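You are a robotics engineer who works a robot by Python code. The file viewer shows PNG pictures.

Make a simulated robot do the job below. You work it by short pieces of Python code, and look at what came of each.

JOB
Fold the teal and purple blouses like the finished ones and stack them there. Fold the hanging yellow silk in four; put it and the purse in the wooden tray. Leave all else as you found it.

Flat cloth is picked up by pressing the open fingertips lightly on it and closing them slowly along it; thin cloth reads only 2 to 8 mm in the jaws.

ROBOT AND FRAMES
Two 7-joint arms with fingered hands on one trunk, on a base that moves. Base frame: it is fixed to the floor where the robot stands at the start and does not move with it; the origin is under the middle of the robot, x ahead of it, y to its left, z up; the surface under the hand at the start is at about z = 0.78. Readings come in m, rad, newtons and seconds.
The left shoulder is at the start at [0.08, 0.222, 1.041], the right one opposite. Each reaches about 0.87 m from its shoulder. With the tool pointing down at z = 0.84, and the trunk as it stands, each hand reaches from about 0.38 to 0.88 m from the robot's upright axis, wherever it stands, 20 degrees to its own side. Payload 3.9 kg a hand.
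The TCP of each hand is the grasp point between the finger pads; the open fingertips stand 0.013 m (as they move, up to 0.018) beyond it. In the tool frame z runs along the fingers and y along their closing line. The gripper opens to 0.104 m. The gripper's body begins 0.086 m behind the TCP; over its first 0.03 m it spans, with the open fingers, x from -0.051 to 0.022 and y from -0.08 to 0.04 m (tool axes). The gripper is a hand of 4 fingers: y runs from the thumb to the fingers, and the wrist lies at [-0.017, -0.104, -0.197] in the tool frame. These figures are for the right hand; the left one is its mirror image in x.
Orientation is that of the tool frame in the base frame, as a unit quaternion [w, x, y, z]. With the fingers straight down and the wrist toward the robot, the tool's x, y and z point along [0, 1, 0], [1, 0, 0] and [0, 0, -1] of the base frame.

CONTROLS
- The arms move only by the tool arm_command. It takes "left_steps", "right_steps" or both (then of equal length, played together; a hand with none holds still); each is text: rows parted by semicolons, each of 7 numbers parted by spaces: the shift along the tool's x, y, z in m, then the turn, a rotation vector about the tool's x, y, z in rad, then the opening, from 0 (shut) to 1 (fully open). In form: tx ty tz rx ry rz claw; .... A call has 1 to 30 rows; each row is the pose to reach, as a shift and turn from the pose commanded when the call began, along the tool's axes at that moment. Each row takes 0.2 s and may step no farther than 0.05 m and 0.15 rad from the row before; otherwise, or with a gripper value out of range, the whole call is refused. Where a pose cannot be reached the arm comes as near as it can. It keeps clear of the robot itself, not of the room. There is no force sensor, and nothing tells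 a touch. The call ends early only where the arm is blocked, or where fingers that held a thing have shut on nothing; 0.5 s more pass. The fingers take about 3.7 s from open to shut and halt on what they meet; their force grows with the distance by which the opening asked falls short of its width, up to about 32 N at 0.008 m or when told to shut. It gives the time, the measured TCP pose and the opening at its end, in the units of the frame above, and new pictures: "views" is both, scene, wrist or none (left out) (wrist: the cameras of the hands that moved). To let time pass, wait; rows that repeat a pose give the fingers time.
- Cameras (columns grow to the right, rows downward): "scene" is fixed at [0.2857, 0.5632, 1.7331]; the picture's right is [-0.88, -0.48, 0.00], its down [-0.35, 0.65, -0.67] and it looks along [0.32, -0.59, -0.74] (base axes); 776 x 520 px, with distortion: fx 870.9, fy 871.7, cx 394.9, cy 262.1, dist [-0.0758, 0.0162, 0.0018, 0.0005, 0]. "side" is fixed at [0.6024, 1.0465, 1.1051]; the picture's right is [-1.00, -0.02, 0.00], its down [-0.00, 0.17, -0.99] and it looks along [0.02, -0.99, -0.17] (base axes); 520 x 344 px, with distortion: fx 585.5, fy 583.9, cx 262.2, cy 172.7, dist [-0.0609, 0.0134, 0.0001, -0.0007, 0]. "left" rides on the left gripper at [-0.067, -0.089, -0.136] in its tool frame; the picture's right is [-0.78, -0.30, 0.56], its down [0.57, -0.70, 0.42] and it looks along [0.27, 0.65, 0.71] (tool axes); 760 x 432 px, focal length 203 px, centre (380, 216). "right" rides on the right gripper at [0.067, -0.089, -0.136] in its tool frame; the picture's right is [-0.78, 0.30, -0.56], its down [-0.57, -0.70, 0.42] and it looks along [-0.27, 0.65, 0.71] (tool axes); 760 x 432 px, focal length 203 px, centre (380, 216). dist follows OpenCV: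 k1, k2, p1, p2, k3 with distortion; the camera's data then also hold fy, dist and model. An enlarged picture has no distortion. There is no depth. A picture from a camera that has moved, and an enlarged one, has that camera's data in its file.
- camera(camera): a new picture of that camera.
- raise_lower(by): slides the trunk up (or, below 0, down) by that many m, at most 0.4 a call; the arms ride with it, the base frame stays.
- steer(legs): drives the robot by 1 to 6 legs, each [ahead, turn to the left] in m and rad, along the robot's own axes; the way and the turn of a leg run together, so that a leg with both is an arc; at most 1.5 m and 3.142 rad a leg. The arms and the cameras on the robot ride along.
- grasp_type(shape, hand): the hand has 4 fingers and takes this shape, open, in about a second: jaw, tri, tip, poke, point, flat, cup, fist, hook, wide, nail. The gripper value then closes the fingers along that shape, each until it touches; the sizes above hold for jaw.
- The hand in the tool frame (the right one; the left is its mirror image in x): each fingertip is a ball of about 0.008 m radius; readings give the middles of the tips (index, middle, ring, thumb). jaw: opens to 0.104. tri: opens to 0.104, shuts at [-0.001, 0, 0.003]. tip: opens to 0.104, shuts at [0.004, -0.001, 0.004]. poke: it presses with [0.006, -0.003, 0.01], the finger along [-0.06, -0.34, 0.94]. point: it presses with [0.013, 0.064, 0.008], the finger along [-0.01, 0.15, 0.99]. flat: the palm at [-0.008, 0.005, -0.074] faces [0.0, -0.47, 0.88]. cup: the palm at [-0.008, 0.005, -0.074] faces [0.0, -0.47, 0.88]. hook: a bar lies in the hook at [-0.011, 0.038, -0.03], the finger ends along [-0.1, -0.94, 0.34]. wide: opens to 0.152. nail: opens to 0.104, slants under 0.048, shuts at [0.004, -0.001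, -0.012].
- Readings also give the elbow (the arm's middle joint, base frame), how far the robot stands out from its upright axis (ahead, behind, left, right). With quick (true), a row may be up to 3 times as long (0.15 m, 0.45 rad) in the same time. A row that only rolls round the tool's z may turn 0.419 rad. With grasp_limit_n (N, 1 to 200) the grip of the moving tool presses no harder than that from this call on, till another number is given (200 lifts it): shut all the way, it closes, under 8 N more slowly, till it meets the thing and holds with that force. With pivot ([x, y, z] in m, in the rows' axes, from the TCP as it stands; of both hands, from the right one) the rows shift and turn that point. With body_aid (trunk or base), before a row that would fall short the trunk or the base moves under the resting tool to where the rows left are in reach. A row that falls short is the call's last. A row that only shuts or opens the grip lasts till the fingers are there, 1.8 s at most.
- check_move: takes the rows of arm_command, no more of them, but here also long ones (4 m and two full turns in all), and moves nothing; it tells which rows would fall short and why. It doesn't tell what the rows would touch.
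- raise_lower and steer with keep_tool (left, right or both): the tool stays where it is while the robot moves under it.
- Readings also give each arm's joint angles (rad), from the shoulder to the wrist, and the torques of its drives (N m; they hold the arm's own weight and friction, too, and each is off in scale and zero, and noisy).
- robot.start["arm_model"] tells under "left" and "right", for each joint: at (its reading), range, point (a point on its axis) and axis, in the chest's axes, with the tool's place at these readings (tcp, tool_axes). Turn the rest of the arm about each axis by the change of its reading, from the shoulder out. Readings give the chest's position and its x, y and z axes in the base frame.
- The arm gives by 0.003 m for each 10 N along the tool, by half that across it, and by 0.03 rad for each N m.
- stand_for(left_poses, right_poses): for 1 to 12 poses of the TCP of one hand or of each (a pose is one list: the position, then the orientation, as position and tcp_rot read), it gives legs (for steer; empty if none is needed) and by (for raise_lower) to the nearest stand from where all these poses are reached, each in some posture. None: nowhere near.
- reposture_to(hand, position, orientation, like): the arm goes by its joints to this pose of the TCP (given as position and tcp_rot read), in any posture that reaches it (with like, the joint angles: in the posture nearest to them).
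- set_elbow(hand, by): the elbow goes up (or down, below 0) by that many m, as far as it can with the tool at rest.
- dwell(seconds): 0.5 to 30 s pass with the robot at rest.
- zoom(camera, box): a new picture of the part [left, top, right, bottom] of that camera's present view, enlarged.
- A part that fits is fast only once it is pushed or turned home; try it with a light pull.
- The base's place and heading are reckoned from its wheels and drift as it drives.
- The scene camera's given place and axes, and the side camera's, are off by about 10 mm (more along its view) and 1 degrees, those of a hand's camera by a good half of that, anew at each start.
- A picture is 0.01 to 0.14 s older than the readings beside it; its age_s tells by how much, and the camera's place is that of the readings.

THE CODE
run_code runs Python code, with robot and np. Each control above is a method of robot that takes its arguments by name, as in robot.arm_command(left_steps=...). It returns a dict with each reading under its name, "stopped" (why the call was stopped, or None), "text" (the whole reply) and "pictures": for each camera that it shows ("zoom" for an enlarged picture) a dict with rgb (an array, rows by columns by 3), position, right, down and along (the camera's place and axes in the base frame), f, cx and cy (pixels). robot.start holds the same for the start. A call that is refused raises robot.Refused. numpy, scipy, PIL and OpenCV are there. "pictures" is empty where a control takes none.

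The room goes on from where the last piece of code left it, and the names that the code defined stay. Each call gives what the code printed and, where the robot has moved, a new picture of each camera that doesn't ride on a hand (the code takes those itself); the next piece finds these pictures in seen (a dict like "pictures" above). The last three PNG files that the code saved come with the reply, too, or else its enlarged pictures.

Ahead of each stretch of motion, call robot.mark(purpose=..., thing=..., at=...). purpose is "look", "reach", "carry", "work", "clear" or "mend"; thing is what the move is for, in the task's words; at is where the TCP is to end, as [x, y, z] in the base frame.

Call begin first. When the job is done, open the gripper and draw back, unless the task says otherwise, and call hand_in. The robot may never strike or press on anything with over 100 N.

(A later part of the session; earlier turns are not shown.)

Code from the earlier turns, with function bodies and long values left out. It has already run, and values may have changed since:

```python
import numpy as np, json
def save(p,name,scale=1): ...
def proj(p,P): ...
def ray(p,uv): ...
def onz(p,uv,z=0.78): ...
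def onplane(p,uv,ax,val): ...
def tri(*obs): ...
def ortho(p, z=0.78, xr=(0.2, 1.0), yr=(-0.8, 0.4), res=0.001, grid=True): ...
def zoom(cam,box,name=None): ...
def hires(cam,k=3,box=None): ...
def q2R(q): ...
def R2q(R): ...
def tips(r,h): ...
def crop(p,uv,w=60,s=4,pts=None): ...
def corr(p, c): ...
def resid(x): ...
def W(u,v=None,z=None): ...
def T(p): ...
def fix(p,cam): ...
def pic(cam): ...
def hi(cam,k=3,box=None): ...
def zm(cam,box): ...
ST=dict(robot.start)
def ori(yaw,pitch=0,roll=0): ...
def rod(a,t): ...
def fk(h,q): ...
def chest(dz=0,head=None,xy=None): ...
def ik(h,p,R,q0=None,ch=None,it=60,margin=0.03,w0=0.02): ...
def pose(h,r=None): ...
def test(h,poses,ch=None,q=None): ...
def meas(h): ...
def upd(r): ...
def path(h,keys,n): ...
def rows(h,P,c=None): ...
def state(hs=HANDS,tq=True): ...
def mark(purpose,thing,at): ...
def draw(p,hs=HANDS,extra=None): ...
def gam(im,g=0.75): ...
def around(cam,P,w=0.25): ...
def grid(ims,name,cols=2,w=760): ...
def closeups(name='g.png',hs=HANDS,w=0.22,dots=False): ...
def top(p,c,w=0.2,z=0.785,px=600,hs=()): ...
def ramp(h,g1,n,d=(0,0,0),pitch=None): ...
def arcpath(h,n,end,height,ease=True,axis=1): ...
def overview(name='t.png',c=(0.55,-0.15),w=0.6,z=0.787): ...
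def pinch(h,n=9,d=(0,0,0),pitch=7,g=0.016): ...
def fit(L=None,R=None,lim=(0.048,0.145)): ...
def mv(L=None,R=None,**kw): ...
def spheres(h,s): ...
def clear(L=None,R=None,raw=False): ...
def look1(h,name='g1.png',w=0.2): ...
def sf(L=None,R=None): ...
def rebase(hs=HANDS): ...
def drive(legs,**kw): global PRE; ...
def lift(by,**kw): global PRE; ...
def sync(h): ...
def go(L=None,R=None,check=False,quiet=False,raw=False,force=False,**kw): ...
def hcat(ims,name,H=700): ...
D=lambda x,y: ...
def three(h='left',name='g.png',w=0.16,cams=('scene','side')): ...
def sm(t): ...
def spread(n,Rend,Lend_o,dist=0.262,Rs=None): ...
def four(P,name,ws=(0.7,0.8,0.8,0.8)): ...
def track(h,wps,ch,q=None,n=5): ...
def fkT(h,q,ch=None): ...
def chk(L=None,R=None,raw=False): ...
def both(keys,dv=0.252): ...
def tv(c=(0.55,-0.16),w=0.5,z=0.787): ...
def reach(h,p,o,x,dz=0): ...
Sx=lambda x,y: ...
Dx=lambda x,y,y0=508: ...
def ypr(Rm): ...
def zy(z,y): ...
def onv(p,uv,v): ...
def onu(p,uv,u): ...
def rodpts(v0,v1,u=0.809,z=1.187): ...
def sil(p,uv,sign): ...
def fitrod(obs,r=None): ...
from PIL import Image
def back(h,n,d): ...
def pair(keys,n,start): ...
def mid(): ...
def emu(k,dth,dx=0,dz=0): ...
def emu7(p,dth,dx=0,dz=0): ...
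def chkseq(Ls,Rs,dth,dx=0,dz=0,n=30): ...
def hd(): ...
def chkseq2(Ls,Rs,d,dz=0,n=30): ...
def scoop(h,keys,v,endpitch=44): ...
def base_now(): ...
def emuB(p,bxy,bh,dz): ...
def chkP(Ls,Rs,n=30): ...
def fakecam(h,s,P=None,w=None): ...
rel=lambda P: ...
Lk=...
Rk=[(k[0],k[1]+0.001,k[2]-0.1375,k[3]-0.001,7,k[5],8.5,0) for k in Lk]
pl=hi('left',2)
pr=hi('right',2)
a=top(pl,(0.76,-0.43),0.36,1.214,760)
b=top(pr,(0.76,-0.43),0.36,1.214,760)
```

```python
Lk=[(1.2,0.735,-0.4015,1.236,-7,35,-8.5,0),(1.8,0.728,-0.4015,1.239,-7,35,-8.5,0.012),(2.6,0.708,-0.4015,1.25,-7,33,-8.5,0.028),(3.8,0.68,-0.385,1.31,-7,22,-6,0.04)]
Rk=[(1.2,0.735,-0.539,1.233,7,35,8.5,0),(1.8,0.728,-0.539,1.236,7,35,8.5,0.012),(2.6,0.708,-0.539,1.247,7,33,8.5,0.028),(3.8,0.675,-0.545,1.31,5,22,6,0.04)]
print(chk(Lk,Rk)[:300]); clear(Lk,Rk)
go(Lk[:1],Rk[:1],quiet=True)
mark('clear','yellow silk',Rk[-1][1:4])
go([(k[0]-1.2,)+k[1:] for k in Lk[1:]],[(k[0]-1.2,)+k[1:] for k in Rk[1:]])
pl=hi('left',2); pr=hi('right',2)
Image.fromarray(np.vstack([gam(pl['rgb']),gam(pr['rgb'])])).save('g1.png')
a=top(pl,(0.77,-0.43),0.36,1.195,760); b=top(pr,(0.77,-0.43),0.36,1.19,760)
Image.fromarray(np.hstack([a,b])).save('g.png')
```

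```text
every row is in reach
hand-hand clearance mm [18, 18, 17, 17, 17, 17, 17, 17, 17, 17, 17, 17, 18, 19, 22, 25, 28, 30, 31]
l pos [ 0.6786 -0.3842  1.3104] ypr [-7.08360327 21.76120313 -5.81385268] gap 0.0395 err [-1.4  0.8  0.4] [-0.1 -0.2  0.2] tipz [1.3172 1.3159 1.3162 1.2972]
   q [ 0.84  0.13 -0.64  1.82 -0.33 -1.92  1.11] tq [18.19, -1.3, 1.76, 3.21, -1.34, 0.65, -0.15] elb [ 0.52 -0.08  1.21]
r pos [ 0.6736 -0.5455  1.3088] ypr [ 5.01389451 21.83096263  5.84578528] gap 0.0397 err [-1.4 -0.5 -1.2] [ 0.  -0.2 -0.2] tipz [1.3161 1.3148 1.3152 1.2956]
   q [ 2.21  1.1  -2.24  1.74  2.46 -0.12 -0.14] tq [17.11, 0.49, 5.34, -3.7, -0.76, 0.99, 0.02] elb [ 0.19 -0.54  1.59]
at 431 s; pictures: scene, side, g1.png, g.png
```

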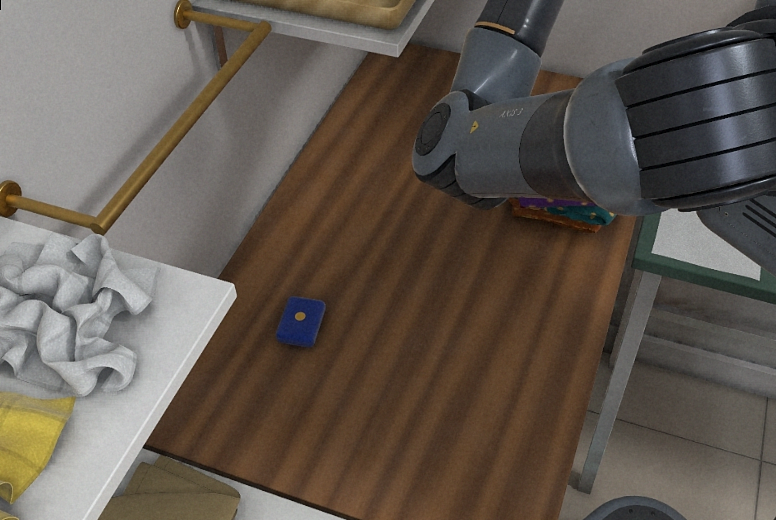

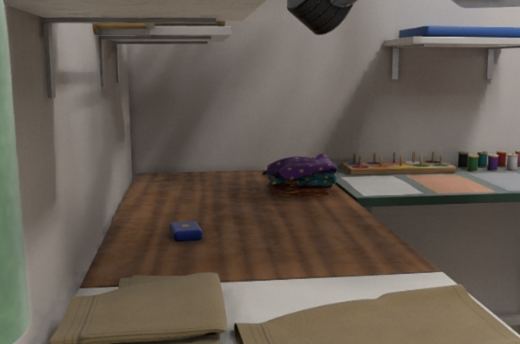

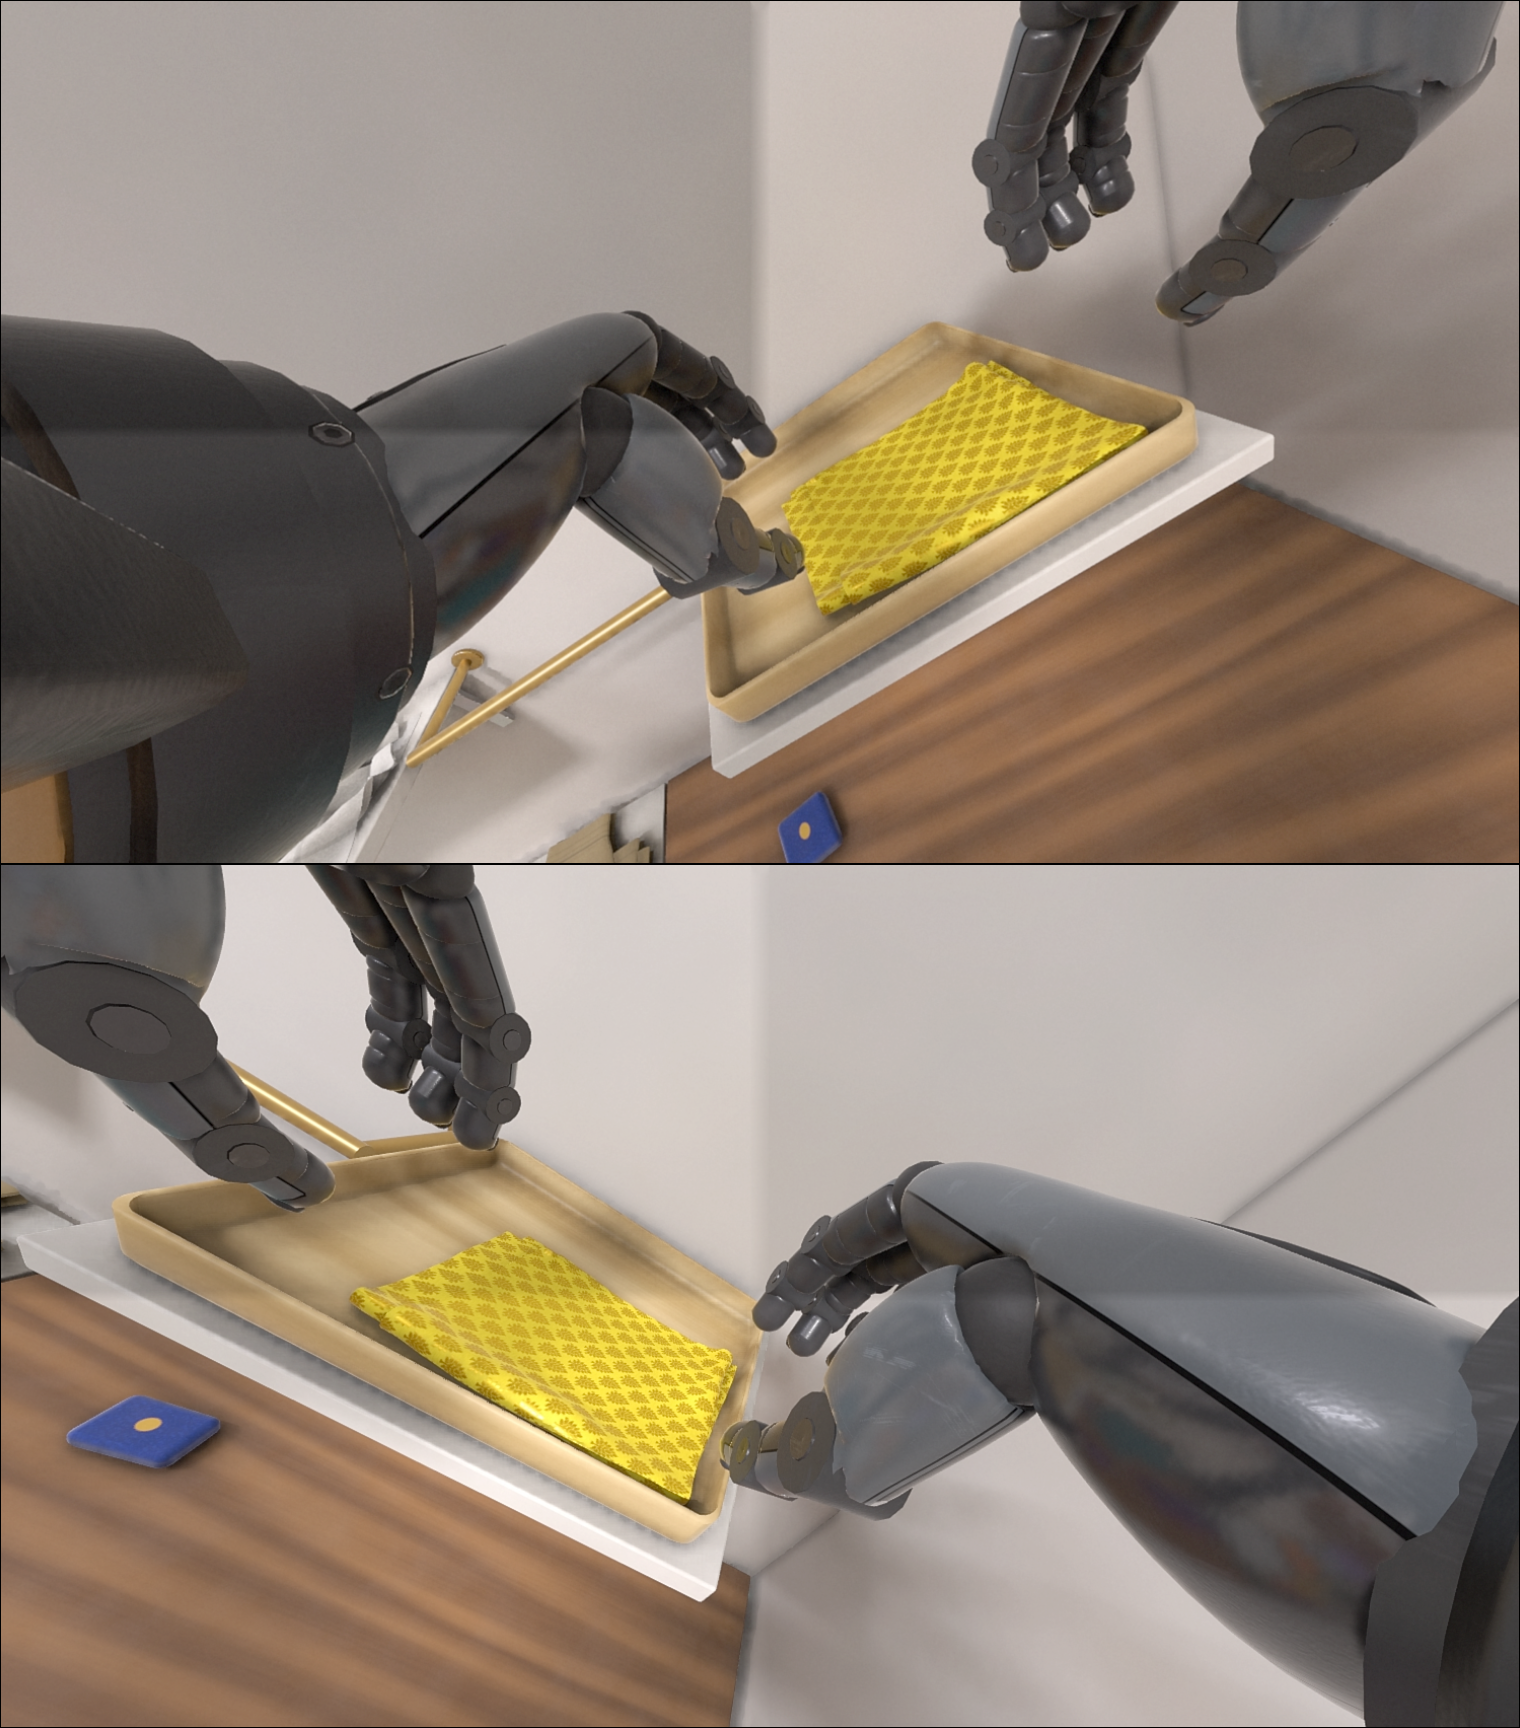

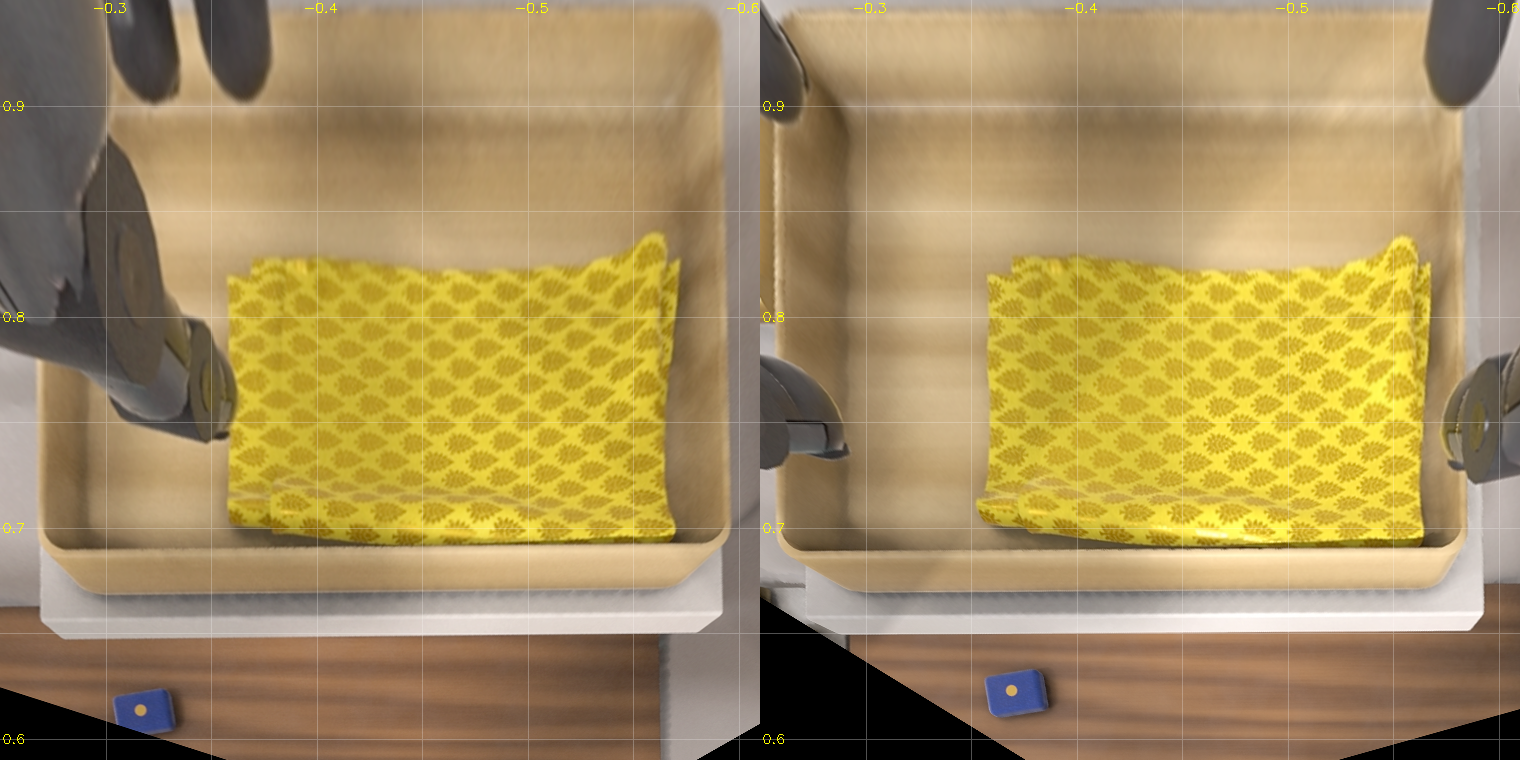

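```python
P=(0.757,-0.13,0.805)
s=around('scene',P,0.2); r_=around('right',P,0.25); l_=around('left',P,0.25)
Image.fromarray(np.hstack([top(x,P[:2],0.16,0.805,600) for x in (s,r_,l_)])).save('g.png')
Lk=[(1.4,0.625,-0.25,1.29,-25,15,-3,0.07),(3.2,0.635,-0.145,1.06,-65,4,0,0.104),(4.6,0.70,-0.13,0.905,-92,0,0,0.104),(5.6,0.742,-0.13,0.85,-98,0,0,0.104)]
Rk=[(2.0,0.58,-0.555,1.30,0,15,0,0.07),(5.6,0.58,-0.555,1.30,0,15,0,0.07)]
print(chk(Lk,Rk)[:300])
Pp=path('left',Lk,28); q=None
for i in range(1,28,3):
    q,e,pts=ik('left',Pp[i][:3],ori(*Pp[i][3:6]),q,None); print(Pp[i][:4].round(2),'e %.3f'%e,q.round(2),'elb',pts[3].round(2),'wr',pts[5].round(2))
```

```text
left hand would fall short: row 12, 13, 14, 15, 16 (row 12: the arm would meet the robot's body; short by 0.035 m and 0.087 rad; another posture of the arm reaches the last pose; with body_aid the robot looks for a place from which the rows are in reach)
[ 0.67 -0.36  1.31 -9.25] e 0.000 [ 0.78  0.15 -0.62  1.93 -0.33 -1.93  1.05] elb [ 0.52 -0.07  1.2 ] wr [ 0.51 -0.31  1.45]
[  0.64  -0.29   1.3  -18.14] e 0.000 [ 0.57  0.12 -0.54  2.24 -0.34 -1.98  0.76] elb [ 0.48 -0.04  1.16] wr [ 0.49 -0.22  1.45]
[  0.63  -0.24   1.28 -28.51] e 0.000 [ 0.41  0.18 -0.42  2.46 -0.15 -1.98  0.56] elb [0.46 0.01 1.14] wr [ 0.51 -0.14  1.45]
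[  0.63  -0.19   1.21 -41.59] e 0.000 [ 0.11 -0.34 -0.2   2.48 -0.28 -1.8  -0.21] elb [ 0.32 -0.06  1.12] wr [ 0.54 -0.09  1.39]
[  0.63  -0.16   1.12 -56.08] e 0.000 [-0.09 -0.27 -0.02  2.44  0.09 -1.7  -0.5 ] elb [ 0.29 -0.01  1.11] wr [ 0.58 -0.04  1.3 ]
[  0.64  -0.14   1.04 -69.3 ] e 0.000 [-0.13 -0.18  0.1   2.27  0.35 -1.63 -0.75] elb [0.29 0.02 1.1 ] wr [ 0.61 -0.03  1.23]
[  0.67  -0.13   0.96 -82.66] e 0.000 [-0.05 -0.05  0.18  1.98  0.54 -1.58 -0.99] elb [0.33 0.04 1.1 ] wr [ 0.67 -0.02  1.16]
[  0.7   -0.13   0.9  -92.  ] e 0.000 [ 0.07  0.07  0.21  1.68  0.66 -1.52 -1.19] elb [0.38 0.05 1.1 ] wr [ 0.72 -0.03  1.1 ]
[  0.73  -0.13   0.86 -96.74] e 0.000 [ 0.2   0.15  0.21  1.38  0.73 -1.44 -1.34] elb [0.42 0.05 1.11] wr [ 0.76 -0.03  1.06]
at 431 s; pictures: scene, side, g.png
```

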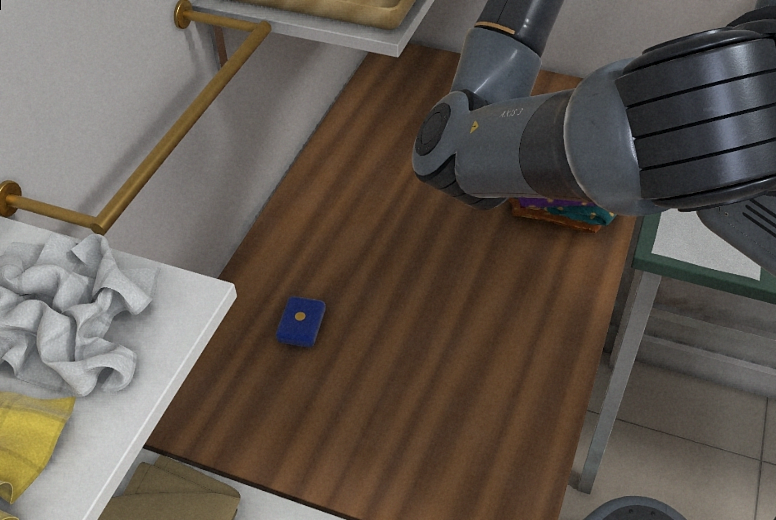

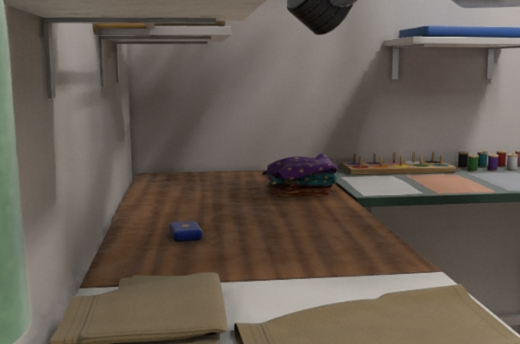

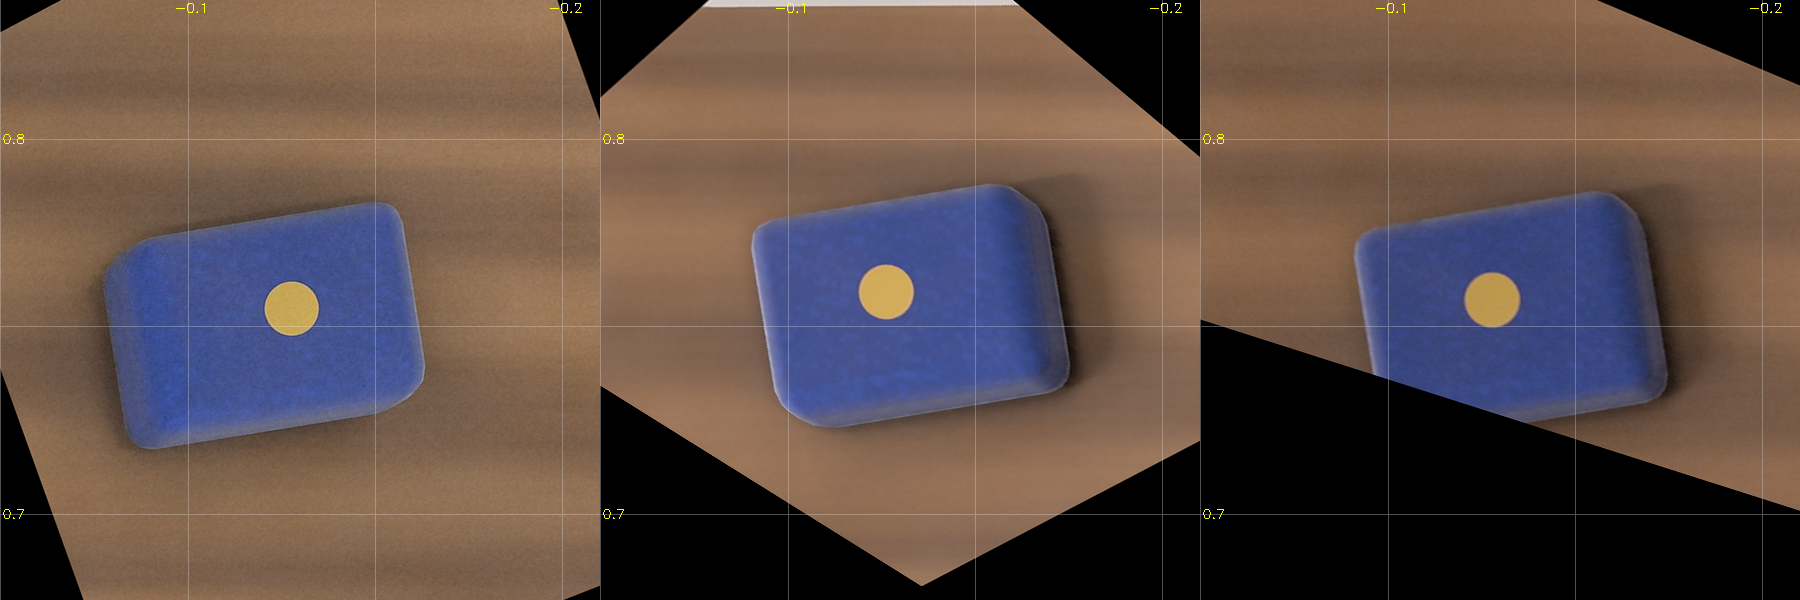

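```python
BOX={'rshelf':((0.655,-0.592,1.14),(0.92,-0.26,1.182)),'tray':((0.668,-0.58,1.18),(0.905,-0.281,1.218)),'lshelf':((0.664,0.12,1.14),(0.92,0.7,1.23)),'rod':((0.801,-0.237,1.178),(0.92,0.107,1.197)),'wall':((0.912,-1,0),(1.2,1,2))}
def roomclear(h,Pp,step=1):
    q=None; out={k:(9,0) for k in BOX}
    for i in range(0,len(Pp),step):
        s=np.array(Pp[i]); q,e,pts=ik(h,s[:3],ori(*s[3:6]),q,None); S,rr=spheres(h,s)
        A=np.array([pts[3]+(pts[5]-pts[3])*t for t in np.linspace(0,1,7)]); S=np.vstack([S,A]); rr=np.r_[rr,np.linspace(0.07,0.06,7)]
        for k,(a,b) in BOX.items():
            d=(np.linalg.norm(np.maximum(np.maximum(np.array(a)-S,S-np.array(b)),0),axis=1)-rr).min()
            if d<out[k][0]: out[k]=(round(float(d),3),i)
    return out
Lk=[(1.6,0.685,-0.215,1.295,-32,10,-3,0.05),(3.0,0.69,-0.155,1.13,-58,2,0,0.065),(4.4,0.70,-0.135,0.94,-76,0,0,0.095),(5.6,0.742,-0.13,0.85,-80.5,0,0,0.104)]
Rk=[(2.0,0.58,-0.555,1.30,0,15,0,0.07),(5.6,0.58,-0.555,1.30,0,15,0,0.07)]
print(chk(Lk,Rk)[:300]); print(roomclear('left',path('left',Lk,28)))
```

```text
right hand would fall short: row 7, 8, 9, 10, 11, 12, 13, 14, 15, 16 (row 7: joint 3 at its end (1 is at the shoulder); short by 0.013 m and 0.035 rad; another posture of the arm reaches the last pose; with body_aid the robot looks for a place from which the rows are in reach)
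{'rshelf': (0.046, 13), 'tray': (0.061, 12), 'lshelf': (0.063, 24), 'rod': (0.043, 14), 'wall': (0.111, 27)}
at 431 s; pictures: scene, side
```

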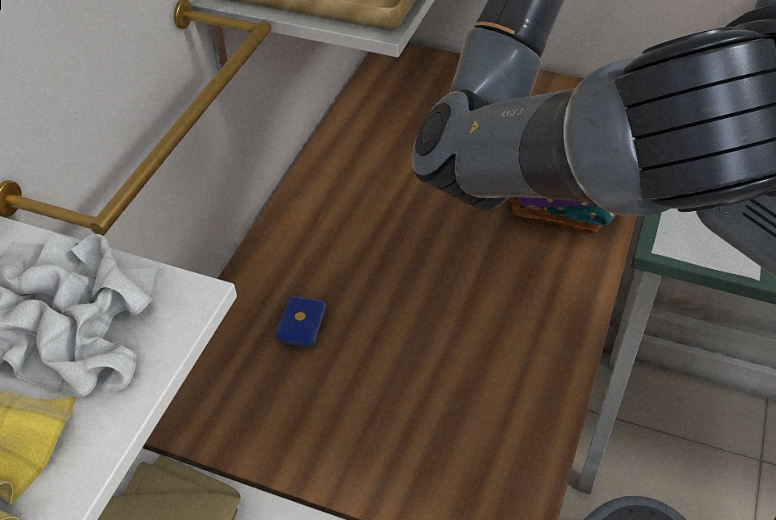

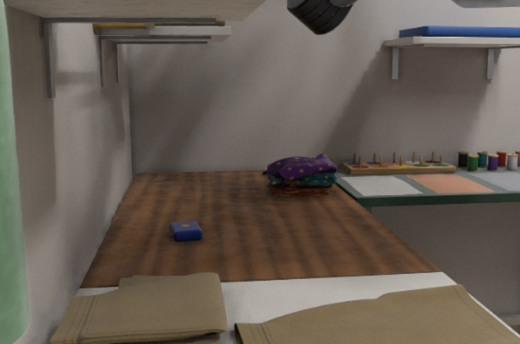

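```python
print(chk(Lk,None)[:300])
mark('reach','purse',(0.748,-0.128,0.803))
go(Lk,None)
P=(0.757,-0.128,0.80)
pp=four(P,'g.png',(0.3,0.25,0.3,0.3))
l_=around('left',P,0.3)
Image.fromarray(np.hstack([top(l_,P[:2],0.18,z,600,hs=('left',)) for z in (0.805,0.812)])).save('g1.png')
print(T(tips(ST,'left')).round(4))
```

```text
every row is in reach
l pos [ 0.7413 -0.1278  0.8512] ypr [-8.05646519e+01 -2.43657537e-01 -7.91569082e-02] gap 0.0996 err [-0.7  2.2  1.2] [-0.1 -0.2 -0.1] tipz [0.8478 0.8472 0.8502 0.8506]
   q [ 0.09  0.39 -0.09  1.46  0.9  -1.09 -0.92] tq [12.87, 5.33, 0.87, 5.19, -0.13, 0.65, -0.09] elb [0.43 0.12 1.12]
[[ 0.7385 -0.1871  0.8478]
 [ 0.7617 -0.1843  0.8472]
 [ 0.7861 -0.1803  0.8502]
 [ 0.7319 -0.069   0.8506]]
at 437 s; pictures: scene, side, g.png, g1.png
```

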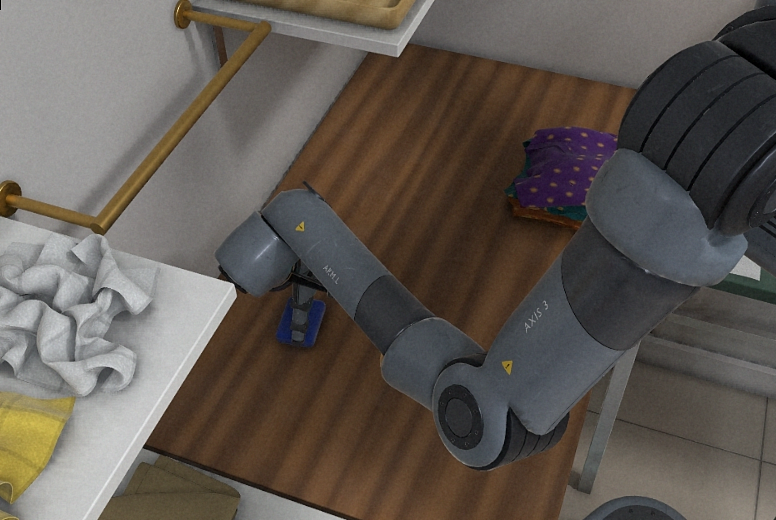

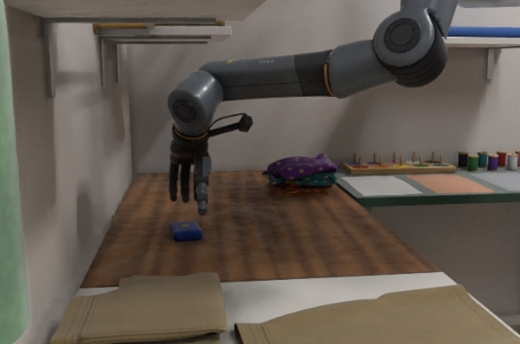

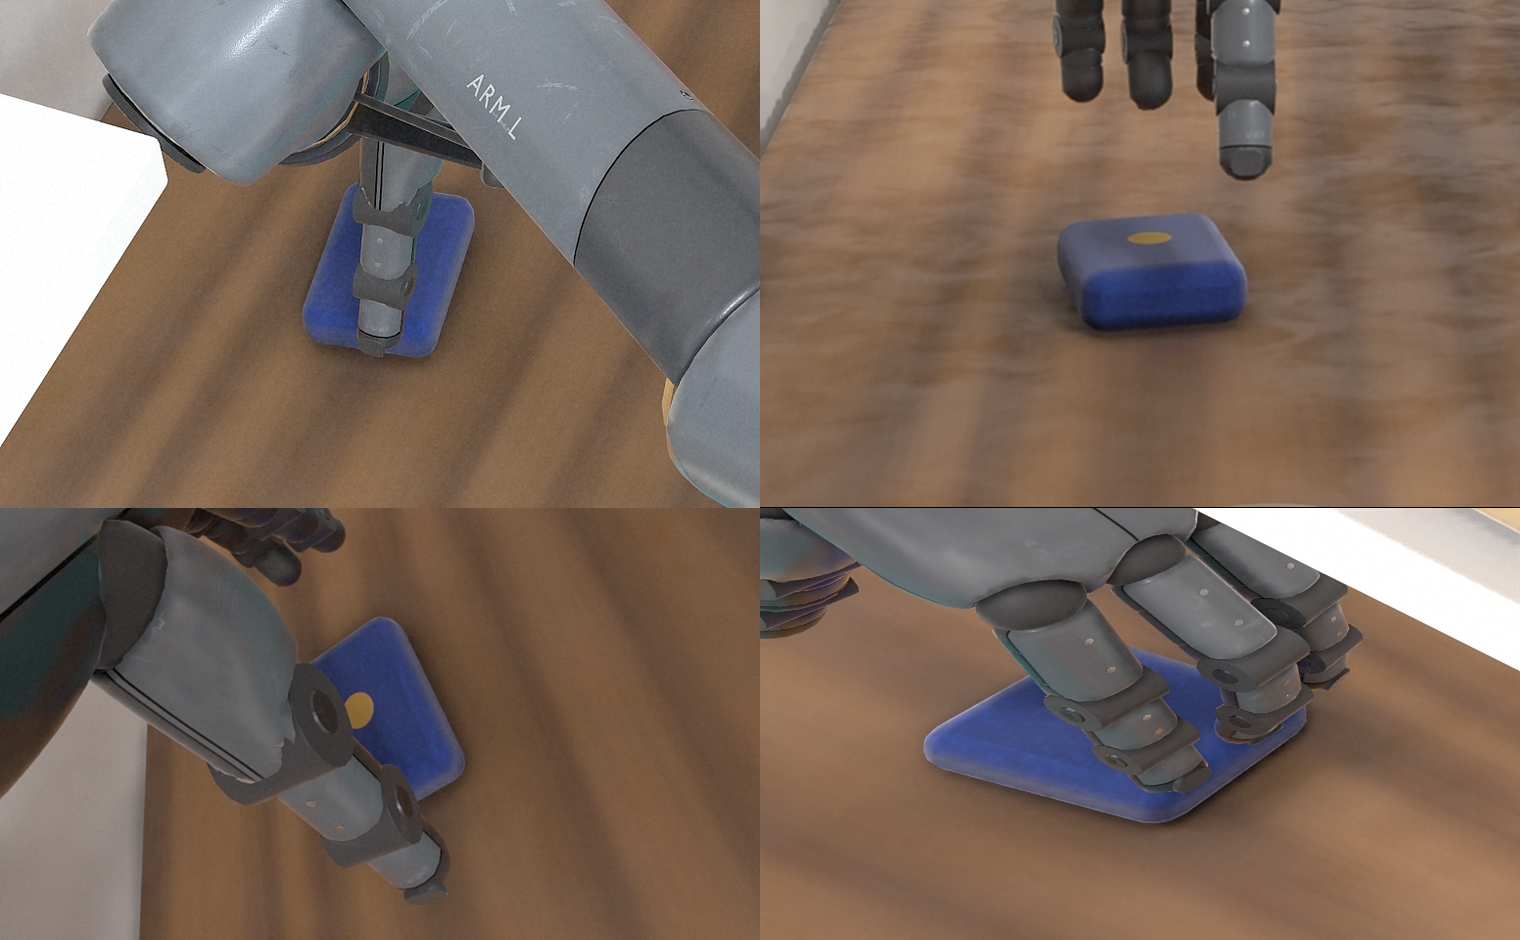

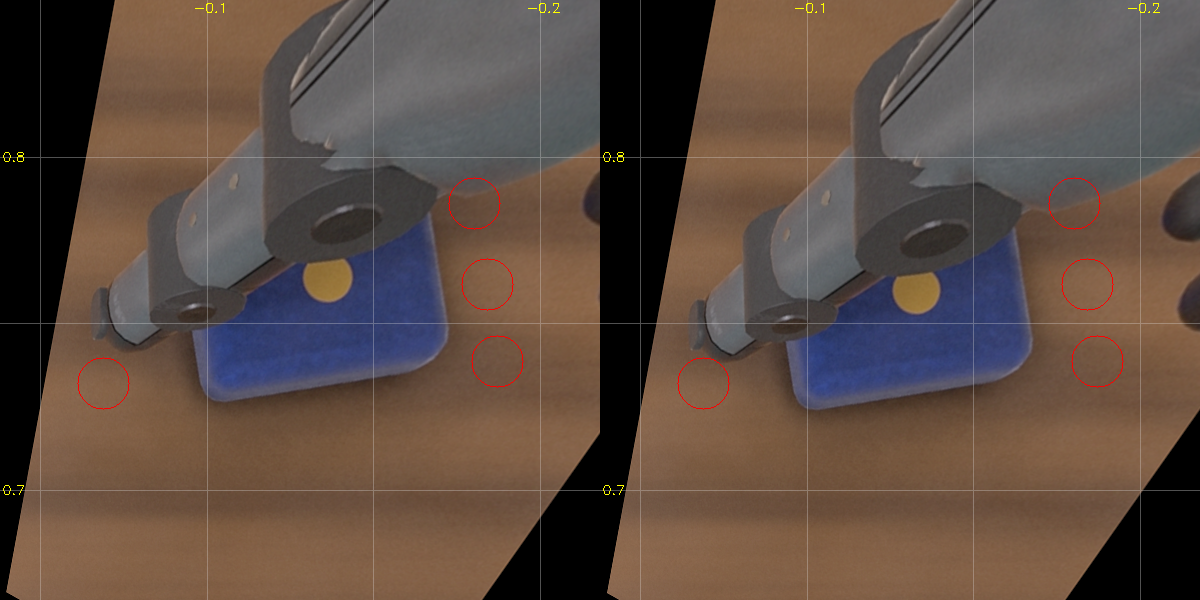

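```python
Lk=[(0.8,0.752,-0.1365,0.822,-80.5,0,0,0.102),(1.4,0.753,-0.137,0.8035,-80.5,0,0,0.094),(2.6,0.753,-0.137,0.8035,-80.5,0,0,0.06)]
go(Lk,None,grasp_limit_n=10)
pp=four((0.757,-0.13,0.80),'g.png',(0.3,0.2,0.25,0.25))
print(T(tips(ST,'left')).round(4))
```

```text
l pos [ 0.7522 -0.1353  0.8046] ypr [-8.06779628e+01 -2.43615314e-01 -7.94095935e-02] gap 0.0714 err [-0.8  1.7  1.1] [-0.2 -0.2 -0.1] tipz [0.7999 0.8001 0.8043 0.8021]
   q [ 0.19  0.36 -0.12  1.21  0.95 -0.98 -1.04] tq [13.3, 5.63, 1.1, 5.41, -0.17, 0.5, -0.09] elb [0.45 0.09 1.13]
[[ 0.748  -0.1794  0.7999]
 [ 0.7705 -0.176   0.8001]
 [ 0.7915 -0.1725  0.8043]
 [ 0.7451 -0.0912  0.8021]]
at 441 s; pictures: scene, side, g.png
```

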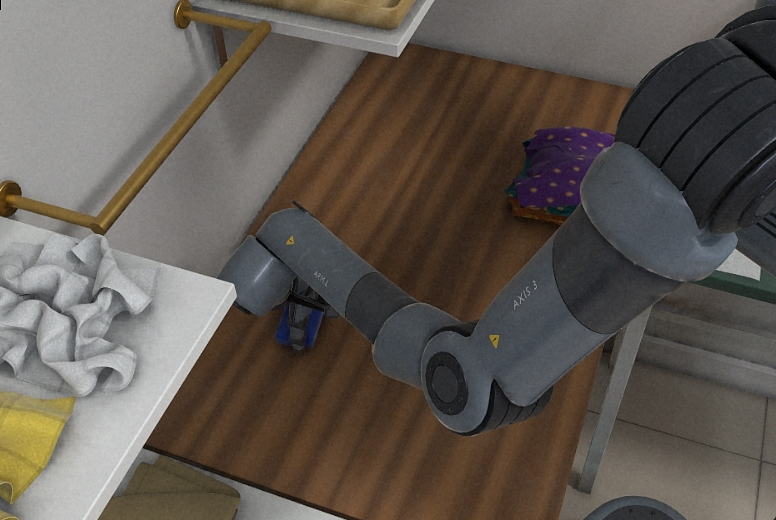

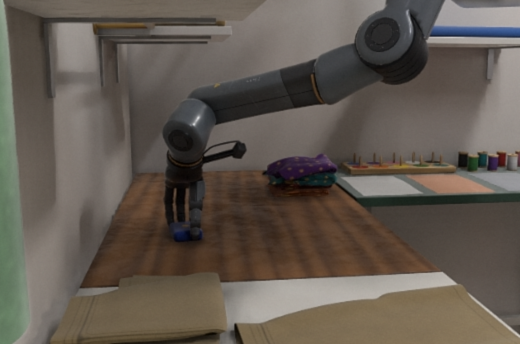

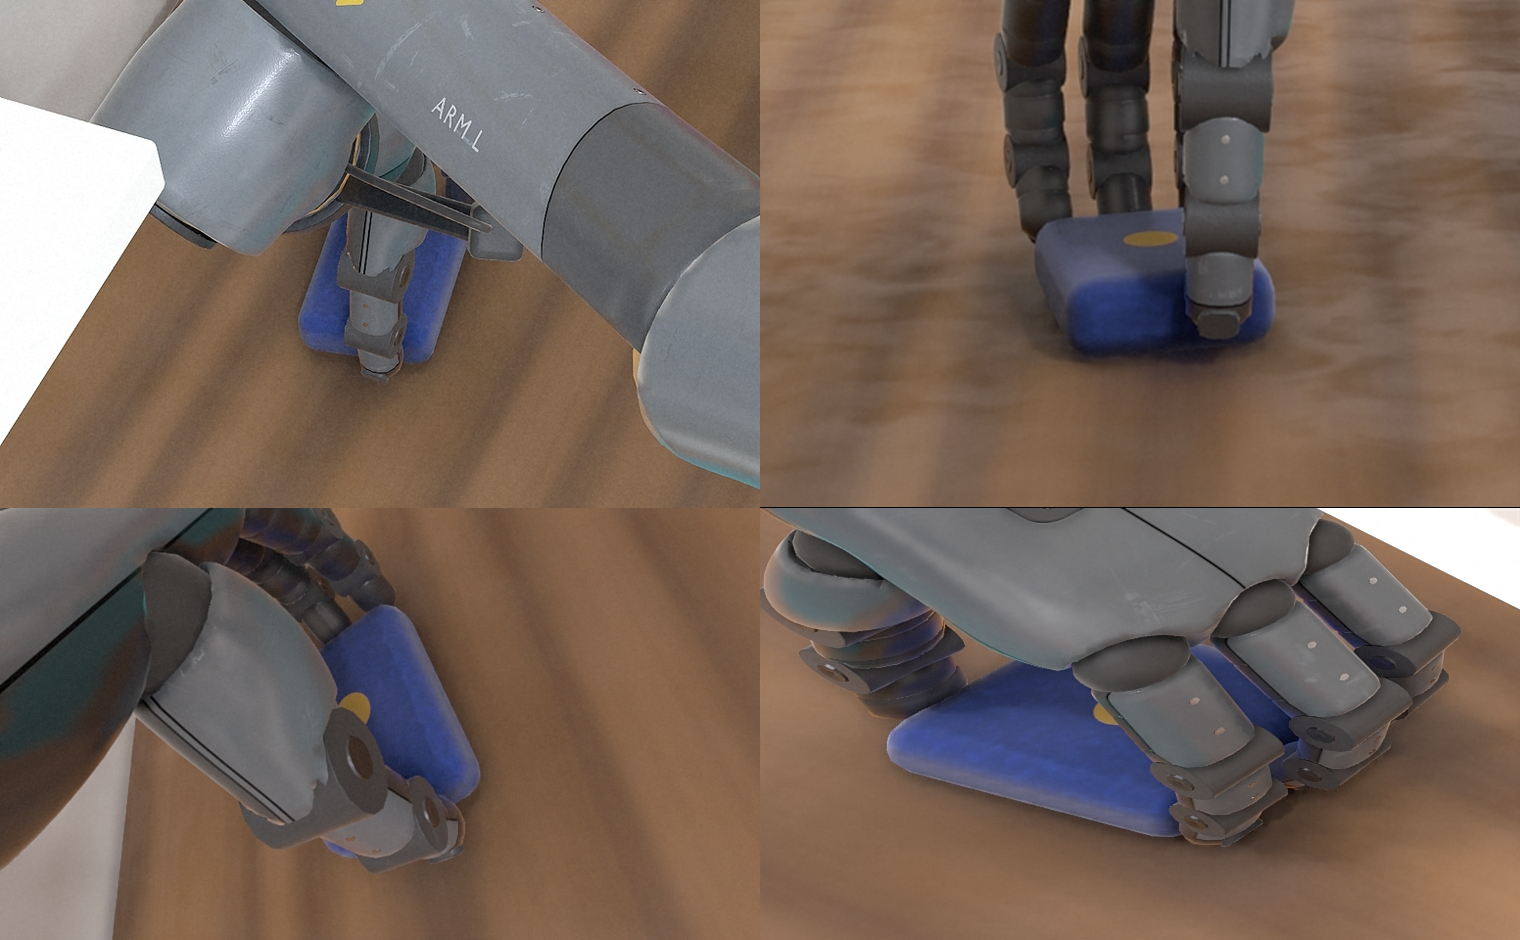

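```python
g=0.06
Lk=[(0.8,0.745,-0.137,0.845,-80,0,0,g),(1.8,0.70,-0.137,0.94,-74,0,0,g),(3.2,0.685,-0.15,1.13,-56,0,0,g),(4.6,0.695,-0.215,1.285,-32,0,0,g),(5.8,0.76,-0.325,1.28,-5,0,0,g),(6.6,0.78,-0.341,1.25,0,0,0,g)]
print(chk(Lk,None)[:300]); Pp=path('left',Lk,33); Pp[:,6]=0.072; print(roomclear('left',Pp)); clear(Lk,[(6.6,)])
```

```text
every row is in reach
{'rshelf': (0.047, 16), 'tray': (0.019, 32), 'lshelf': (0.032, 23), 'rod': (0.044, 16), 'wall': (0.069, 32)}
hand-hand clearance mm [533, 527, 520, 513, 502, 489, 475, 460, 446, 432, 416, 399, 383, 369, 356, 345, 334, 320, 306, 292, 273, 254, 235, 213, 186, 161, 142, 132, 123, 113, 105, 100, 97]
at 441 s; pictures: scene, side
```

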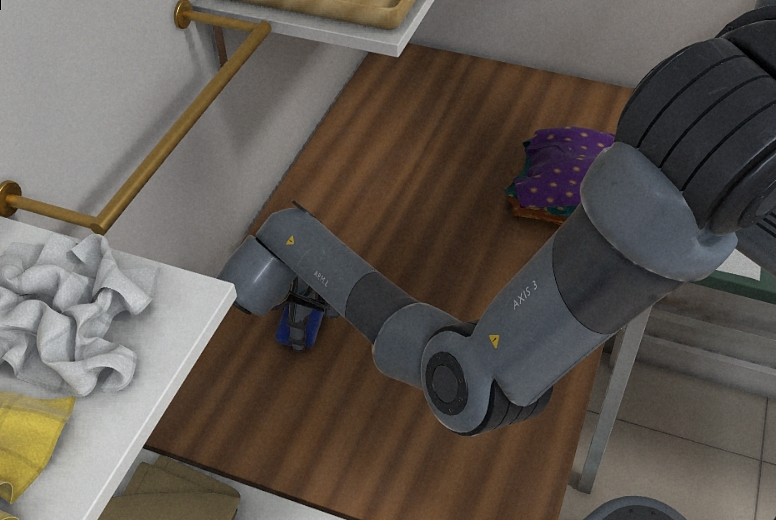

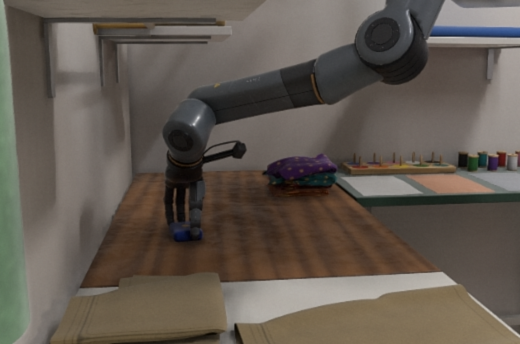

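```python
def show(h,Pp,idx):
    q=None
    for i in range(len(Pp)):
        q,e,pts=ik(h,Pp[i][:3],ori(*Pp[i][3:6]),q,None)
        if i in idx: print(i,Pp[i][:5].round(2),'e %.3f'%e,q.round(2),'elb',pts[3].round(2),'wr',pts[5].round(2))
show('left',Pp,range(12,33,2))
Lk=[(0.8,0.745,-0.137,0.845,-80,0,0,g),(1.8,0.70,-0.137,0.94,-74,0,0,g),(3.2,0.685,-0.152,1.13,-54,4,0,g),(4.6,0.695,-0.225,1.285,-26,12,0,g),(5.8,0.76,-0.328,1.28,-4,6,0,g),(6.6,0.78,-0.341,1.25,0,0,0,g)]
print(chk(Lk,None)[:300]); Pp=path('left',Lk,33); Pp[:,6]=0.072; print(roomclear('left',Pp)); show('left',Pp,range(12,33,2))
```

```text
12 [  0.69  -0.14   1.05 -64.78   0.  ] e 0.000 [-0.06  0.36 -0.04  2.18  0.61 -1.45 -0.29] elb [0.39 0.14 1.12] wr [ 0.66 -0.04  1.24]
14 [  0.69  -0.15   1.1  -58.96   0.  ] e 0.000 [ 0.01  0.36 -0.03  2.28  0.55 -1.59 -0.12] elb [0.4  0.13 1.12] wr [ 0.65 -0.05  1.3 ]
16 [  0.69  -0.15   1.16 -52.99   0.  ] e 0.000 [ 0.12  0.36 -0.03  2.34  0.5  -1.74  0.04] elb [0.43 0.11 1.12] wr [ 0.64 -0.06  1.35]
18 [  0.69  -0.17   1.21 -46.54   0.  ] e 0.000 [ 0.3   0.36 -0.05  2.35  0.45 -1.9   0.21] elb [0.47 0.07 1.14] wr [ 0.63 -0.08  1.41]
20 [  0.69  -0.19   1.26 -39.54   0.  ] e 0.000 [ 0.48  0.5  -0.12  2.32  0.53 -1.98  0.49] elb [0.53 0.08 1.18] wr [ 0.62 -0.11  1.46]
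22 [  0.7   -0.22   1.28 -32.     0.  ] e 0.000 [ 0.61  0.64 -0.25  2.27  0.6  -1.98  0.76] elb [0.56 0.08 1.22] wr [ 0.62 -0.15  1.48]
24 [  0.71  -0.25   1.28 -22.37   0.  ] e 0.000 [ 0.74  0.64 -0.4   2.14  0.53 -1.98  0.96] elb [0.58 0.06 1.24] wr [ 0.62 -0.2   1.48]
26 [  0.74  -0.3    1.28 -11.94   0.  ] e 0.000 [ 0.9   0.57 -0.53  1.91  0.45 -1.98  1.11] elb [0.59 0.01 1.26] wr [ 0.64 -0.26  1.48]
28 [ 0.76 -0.33  1.28 -5.    0.  ] e 0.000 [ 0.99  0.51 -0.59  1.72  0.41 -1.96  1.2 ] elb [ 0.6  -0.02  1.28] wr [ 0.66 -0.3   1.48]
30 [ 0.77 -0.34  1.26 -1.56  0.  ] e 0.000 [ 1.    0.45 -0.59  1.62  0.34 -1.93  1.21] elb [ 0.59 -0.03  1.28] wr [ 0.67 -0.32  1.46]
32 [ 0.78 -0.34  1.25  0.    0.  ] e 0.000 [ 0.99  0.43 -0.6   1.57  0.31 -1.91  1.23] elb [ 0.59 -0.04  1.27] wr [ 0.68 -0.32  1.45]
every row is in reach
{'rshelf': (0.047, 17), 'tray': (0.019, 32), 'lshelf': (0.055, 6), 'rod': (0.046, 16), 'wall': (0.069, 32)}
12 [  0.69  -0.14   1.05 -63.92   1.68] e 0.000 [-0.08  0.35 -0.03  2.19  0.6  -1.42 -0.29] elb [0.38 0.14 1.12] wr [ 0.65 -0.04  1.24]
14 [  0.69  -0.15   1.1  -57.35   3.22] e 0.000 [-0.03  0.33 -0.03  2.31  0.52 -1.53 -0.12] elb [0.39 0.13 1.11] wr [ 0.64 -0.04  1.29]
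16 [  0.69  -0.16   1.16 -50.47   5.  ] e 0.000 [ 0.06  0.32 -0.04  2.38  0.43 -1.64  0.04] elb [0.41 0.11 1.12] wr [ 0.62 -0.05  1.34]
18 [  0.69  -0.17   1.21 -42.52   7.9 ] e 0.000 [ 0.21  0.3  -0.08  2.42  0.3  -1.76  0.22] elb [0.44 0.08 1.12] wr [ 0.6  -0.07  1.4 ]
20 [  0.69  -0.2    1.26 -34.09  10.72] e 0.000 [ 0.38  0.31 -0.17  2.39  0.16 -1.87  0.4 ] elb [0.48 0.05 1.14] wr [ 0.58 -0.11  1.44]
22 [  0.7   -0.23   1.28 -26.    12.  ] e 0.000 [ 0.5   0.3  -0.27  2.31  0.03 -1.93  0.55] elb [0.5  0.02 1.16] wr [ 0.57 -0.15  1.46]
24 [  0.71  -0.26   1.28 -17.57  10.98] e 0.000 [ 0.62  0.27 -0.35  2.13 -0.08 -1.95  0.7 ] elb [ 0.52 -0.01  1.18] wr [ 0.58 -0.2   1.46]
26 [ 0.74 -0.3   1.28 -9.35  8.64] e 0.000 [ 0.76  0.21 -0.38  1.87 -0.13 -1.95  0.83] elb [ 0.53 -0.05  1.2 ] wr [ 0.61 -0.26  1.46]
28 [ 0.76 -0.33  1.28 -4.    6.  ] e 0.000 [ 0.87  0.18 -0.38  1.67 -0.12 -1.94  0.91] elb [ 0.54 -0.07  1.23] wr [ 0.64 -0.3   1.46]
30 [ 0.77 -0.34  1.26 -1.24  2.39] e 0.000 [ 0.9   0.16 -0.36  1.55 -0.09 -1.93  0.95] elb [ 0.54 -0.08  1.23] wr [ 0.66 -0.32  1.46]
32 [ 0.78 -0.34  1.25  0.    0.  ] e 0.000 [ 0.91  0.15 -0.35  1.49 -0.07 -1.91  0.97] elb [ 0.54 -0.08  1.24] wr [ 0.68 -0.32  1.45]
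at 441 s; pictures: scene, side
```

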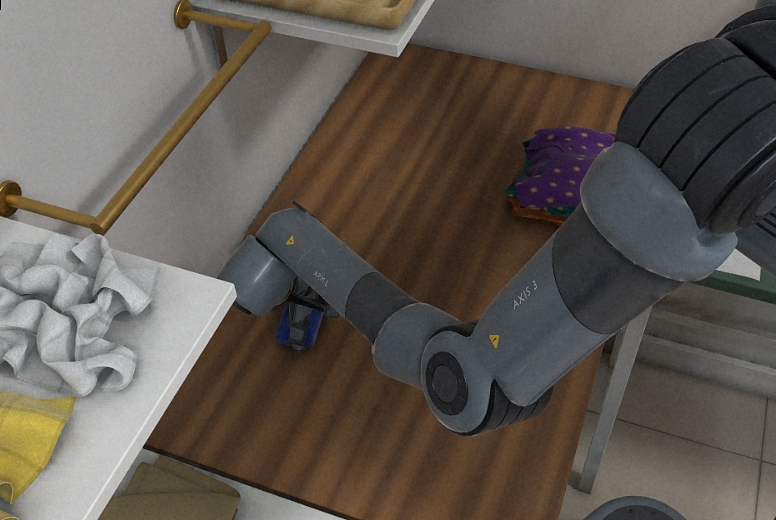

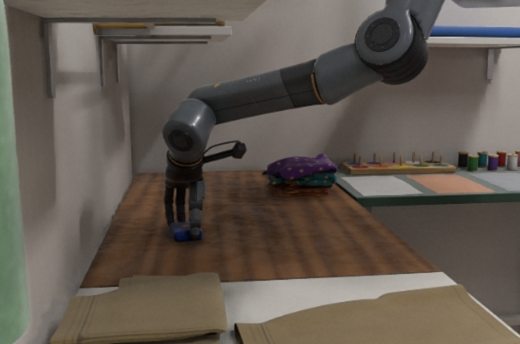

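```python
Lk2=[(round(k[0]*6/6.6,3),)+k[1:] for k in Lk]
mark('carry','purse',(0.78,-0.34,1.214))
go(Lk2,None,grasp_limit_n=10)
P=(0.78,-0.33,1.21)
pp=four(P,'g.png',(0.3,0.3,0.3,0.3))
l_=hi('left',2)
Image.fromarray(np.hstack([top(l_,(0.78,-0.36),0.26,z,760,hs=('left',)) for z in (1.218,1.195)])).save('g1.png')
print(T(tips(ST,'left')).round(4))
```

```text
l pos [ 0.7795 -0.3398  1.2509] ypr [ 0.0034087   0.23709617 -0.09717583] gap 0.0711 err [-0.5  1.2  0.9] [ 0.   0.2 -0.1] tipz [1.2466 1.2468 1.2509 1.248 ]
   q [ 0.92  0.23 -0.41  1.52  0.03 -1.92  1.04] tq [20.93, 1.68, 1.57, 3.98, -1.59, 0.71, -0.14] elb [ 0.55 -0.07  1.24]
[[ 0.8224 -0.351   1.2466]
 [ 0.8227 -0.3283  1.2468]
 [ 0.8226 -0.307   1.2509]
 [ 0.7349 -0.3396  1.248 ]]
at 447 s; pictures: scene, side, g.png, g1.png
```

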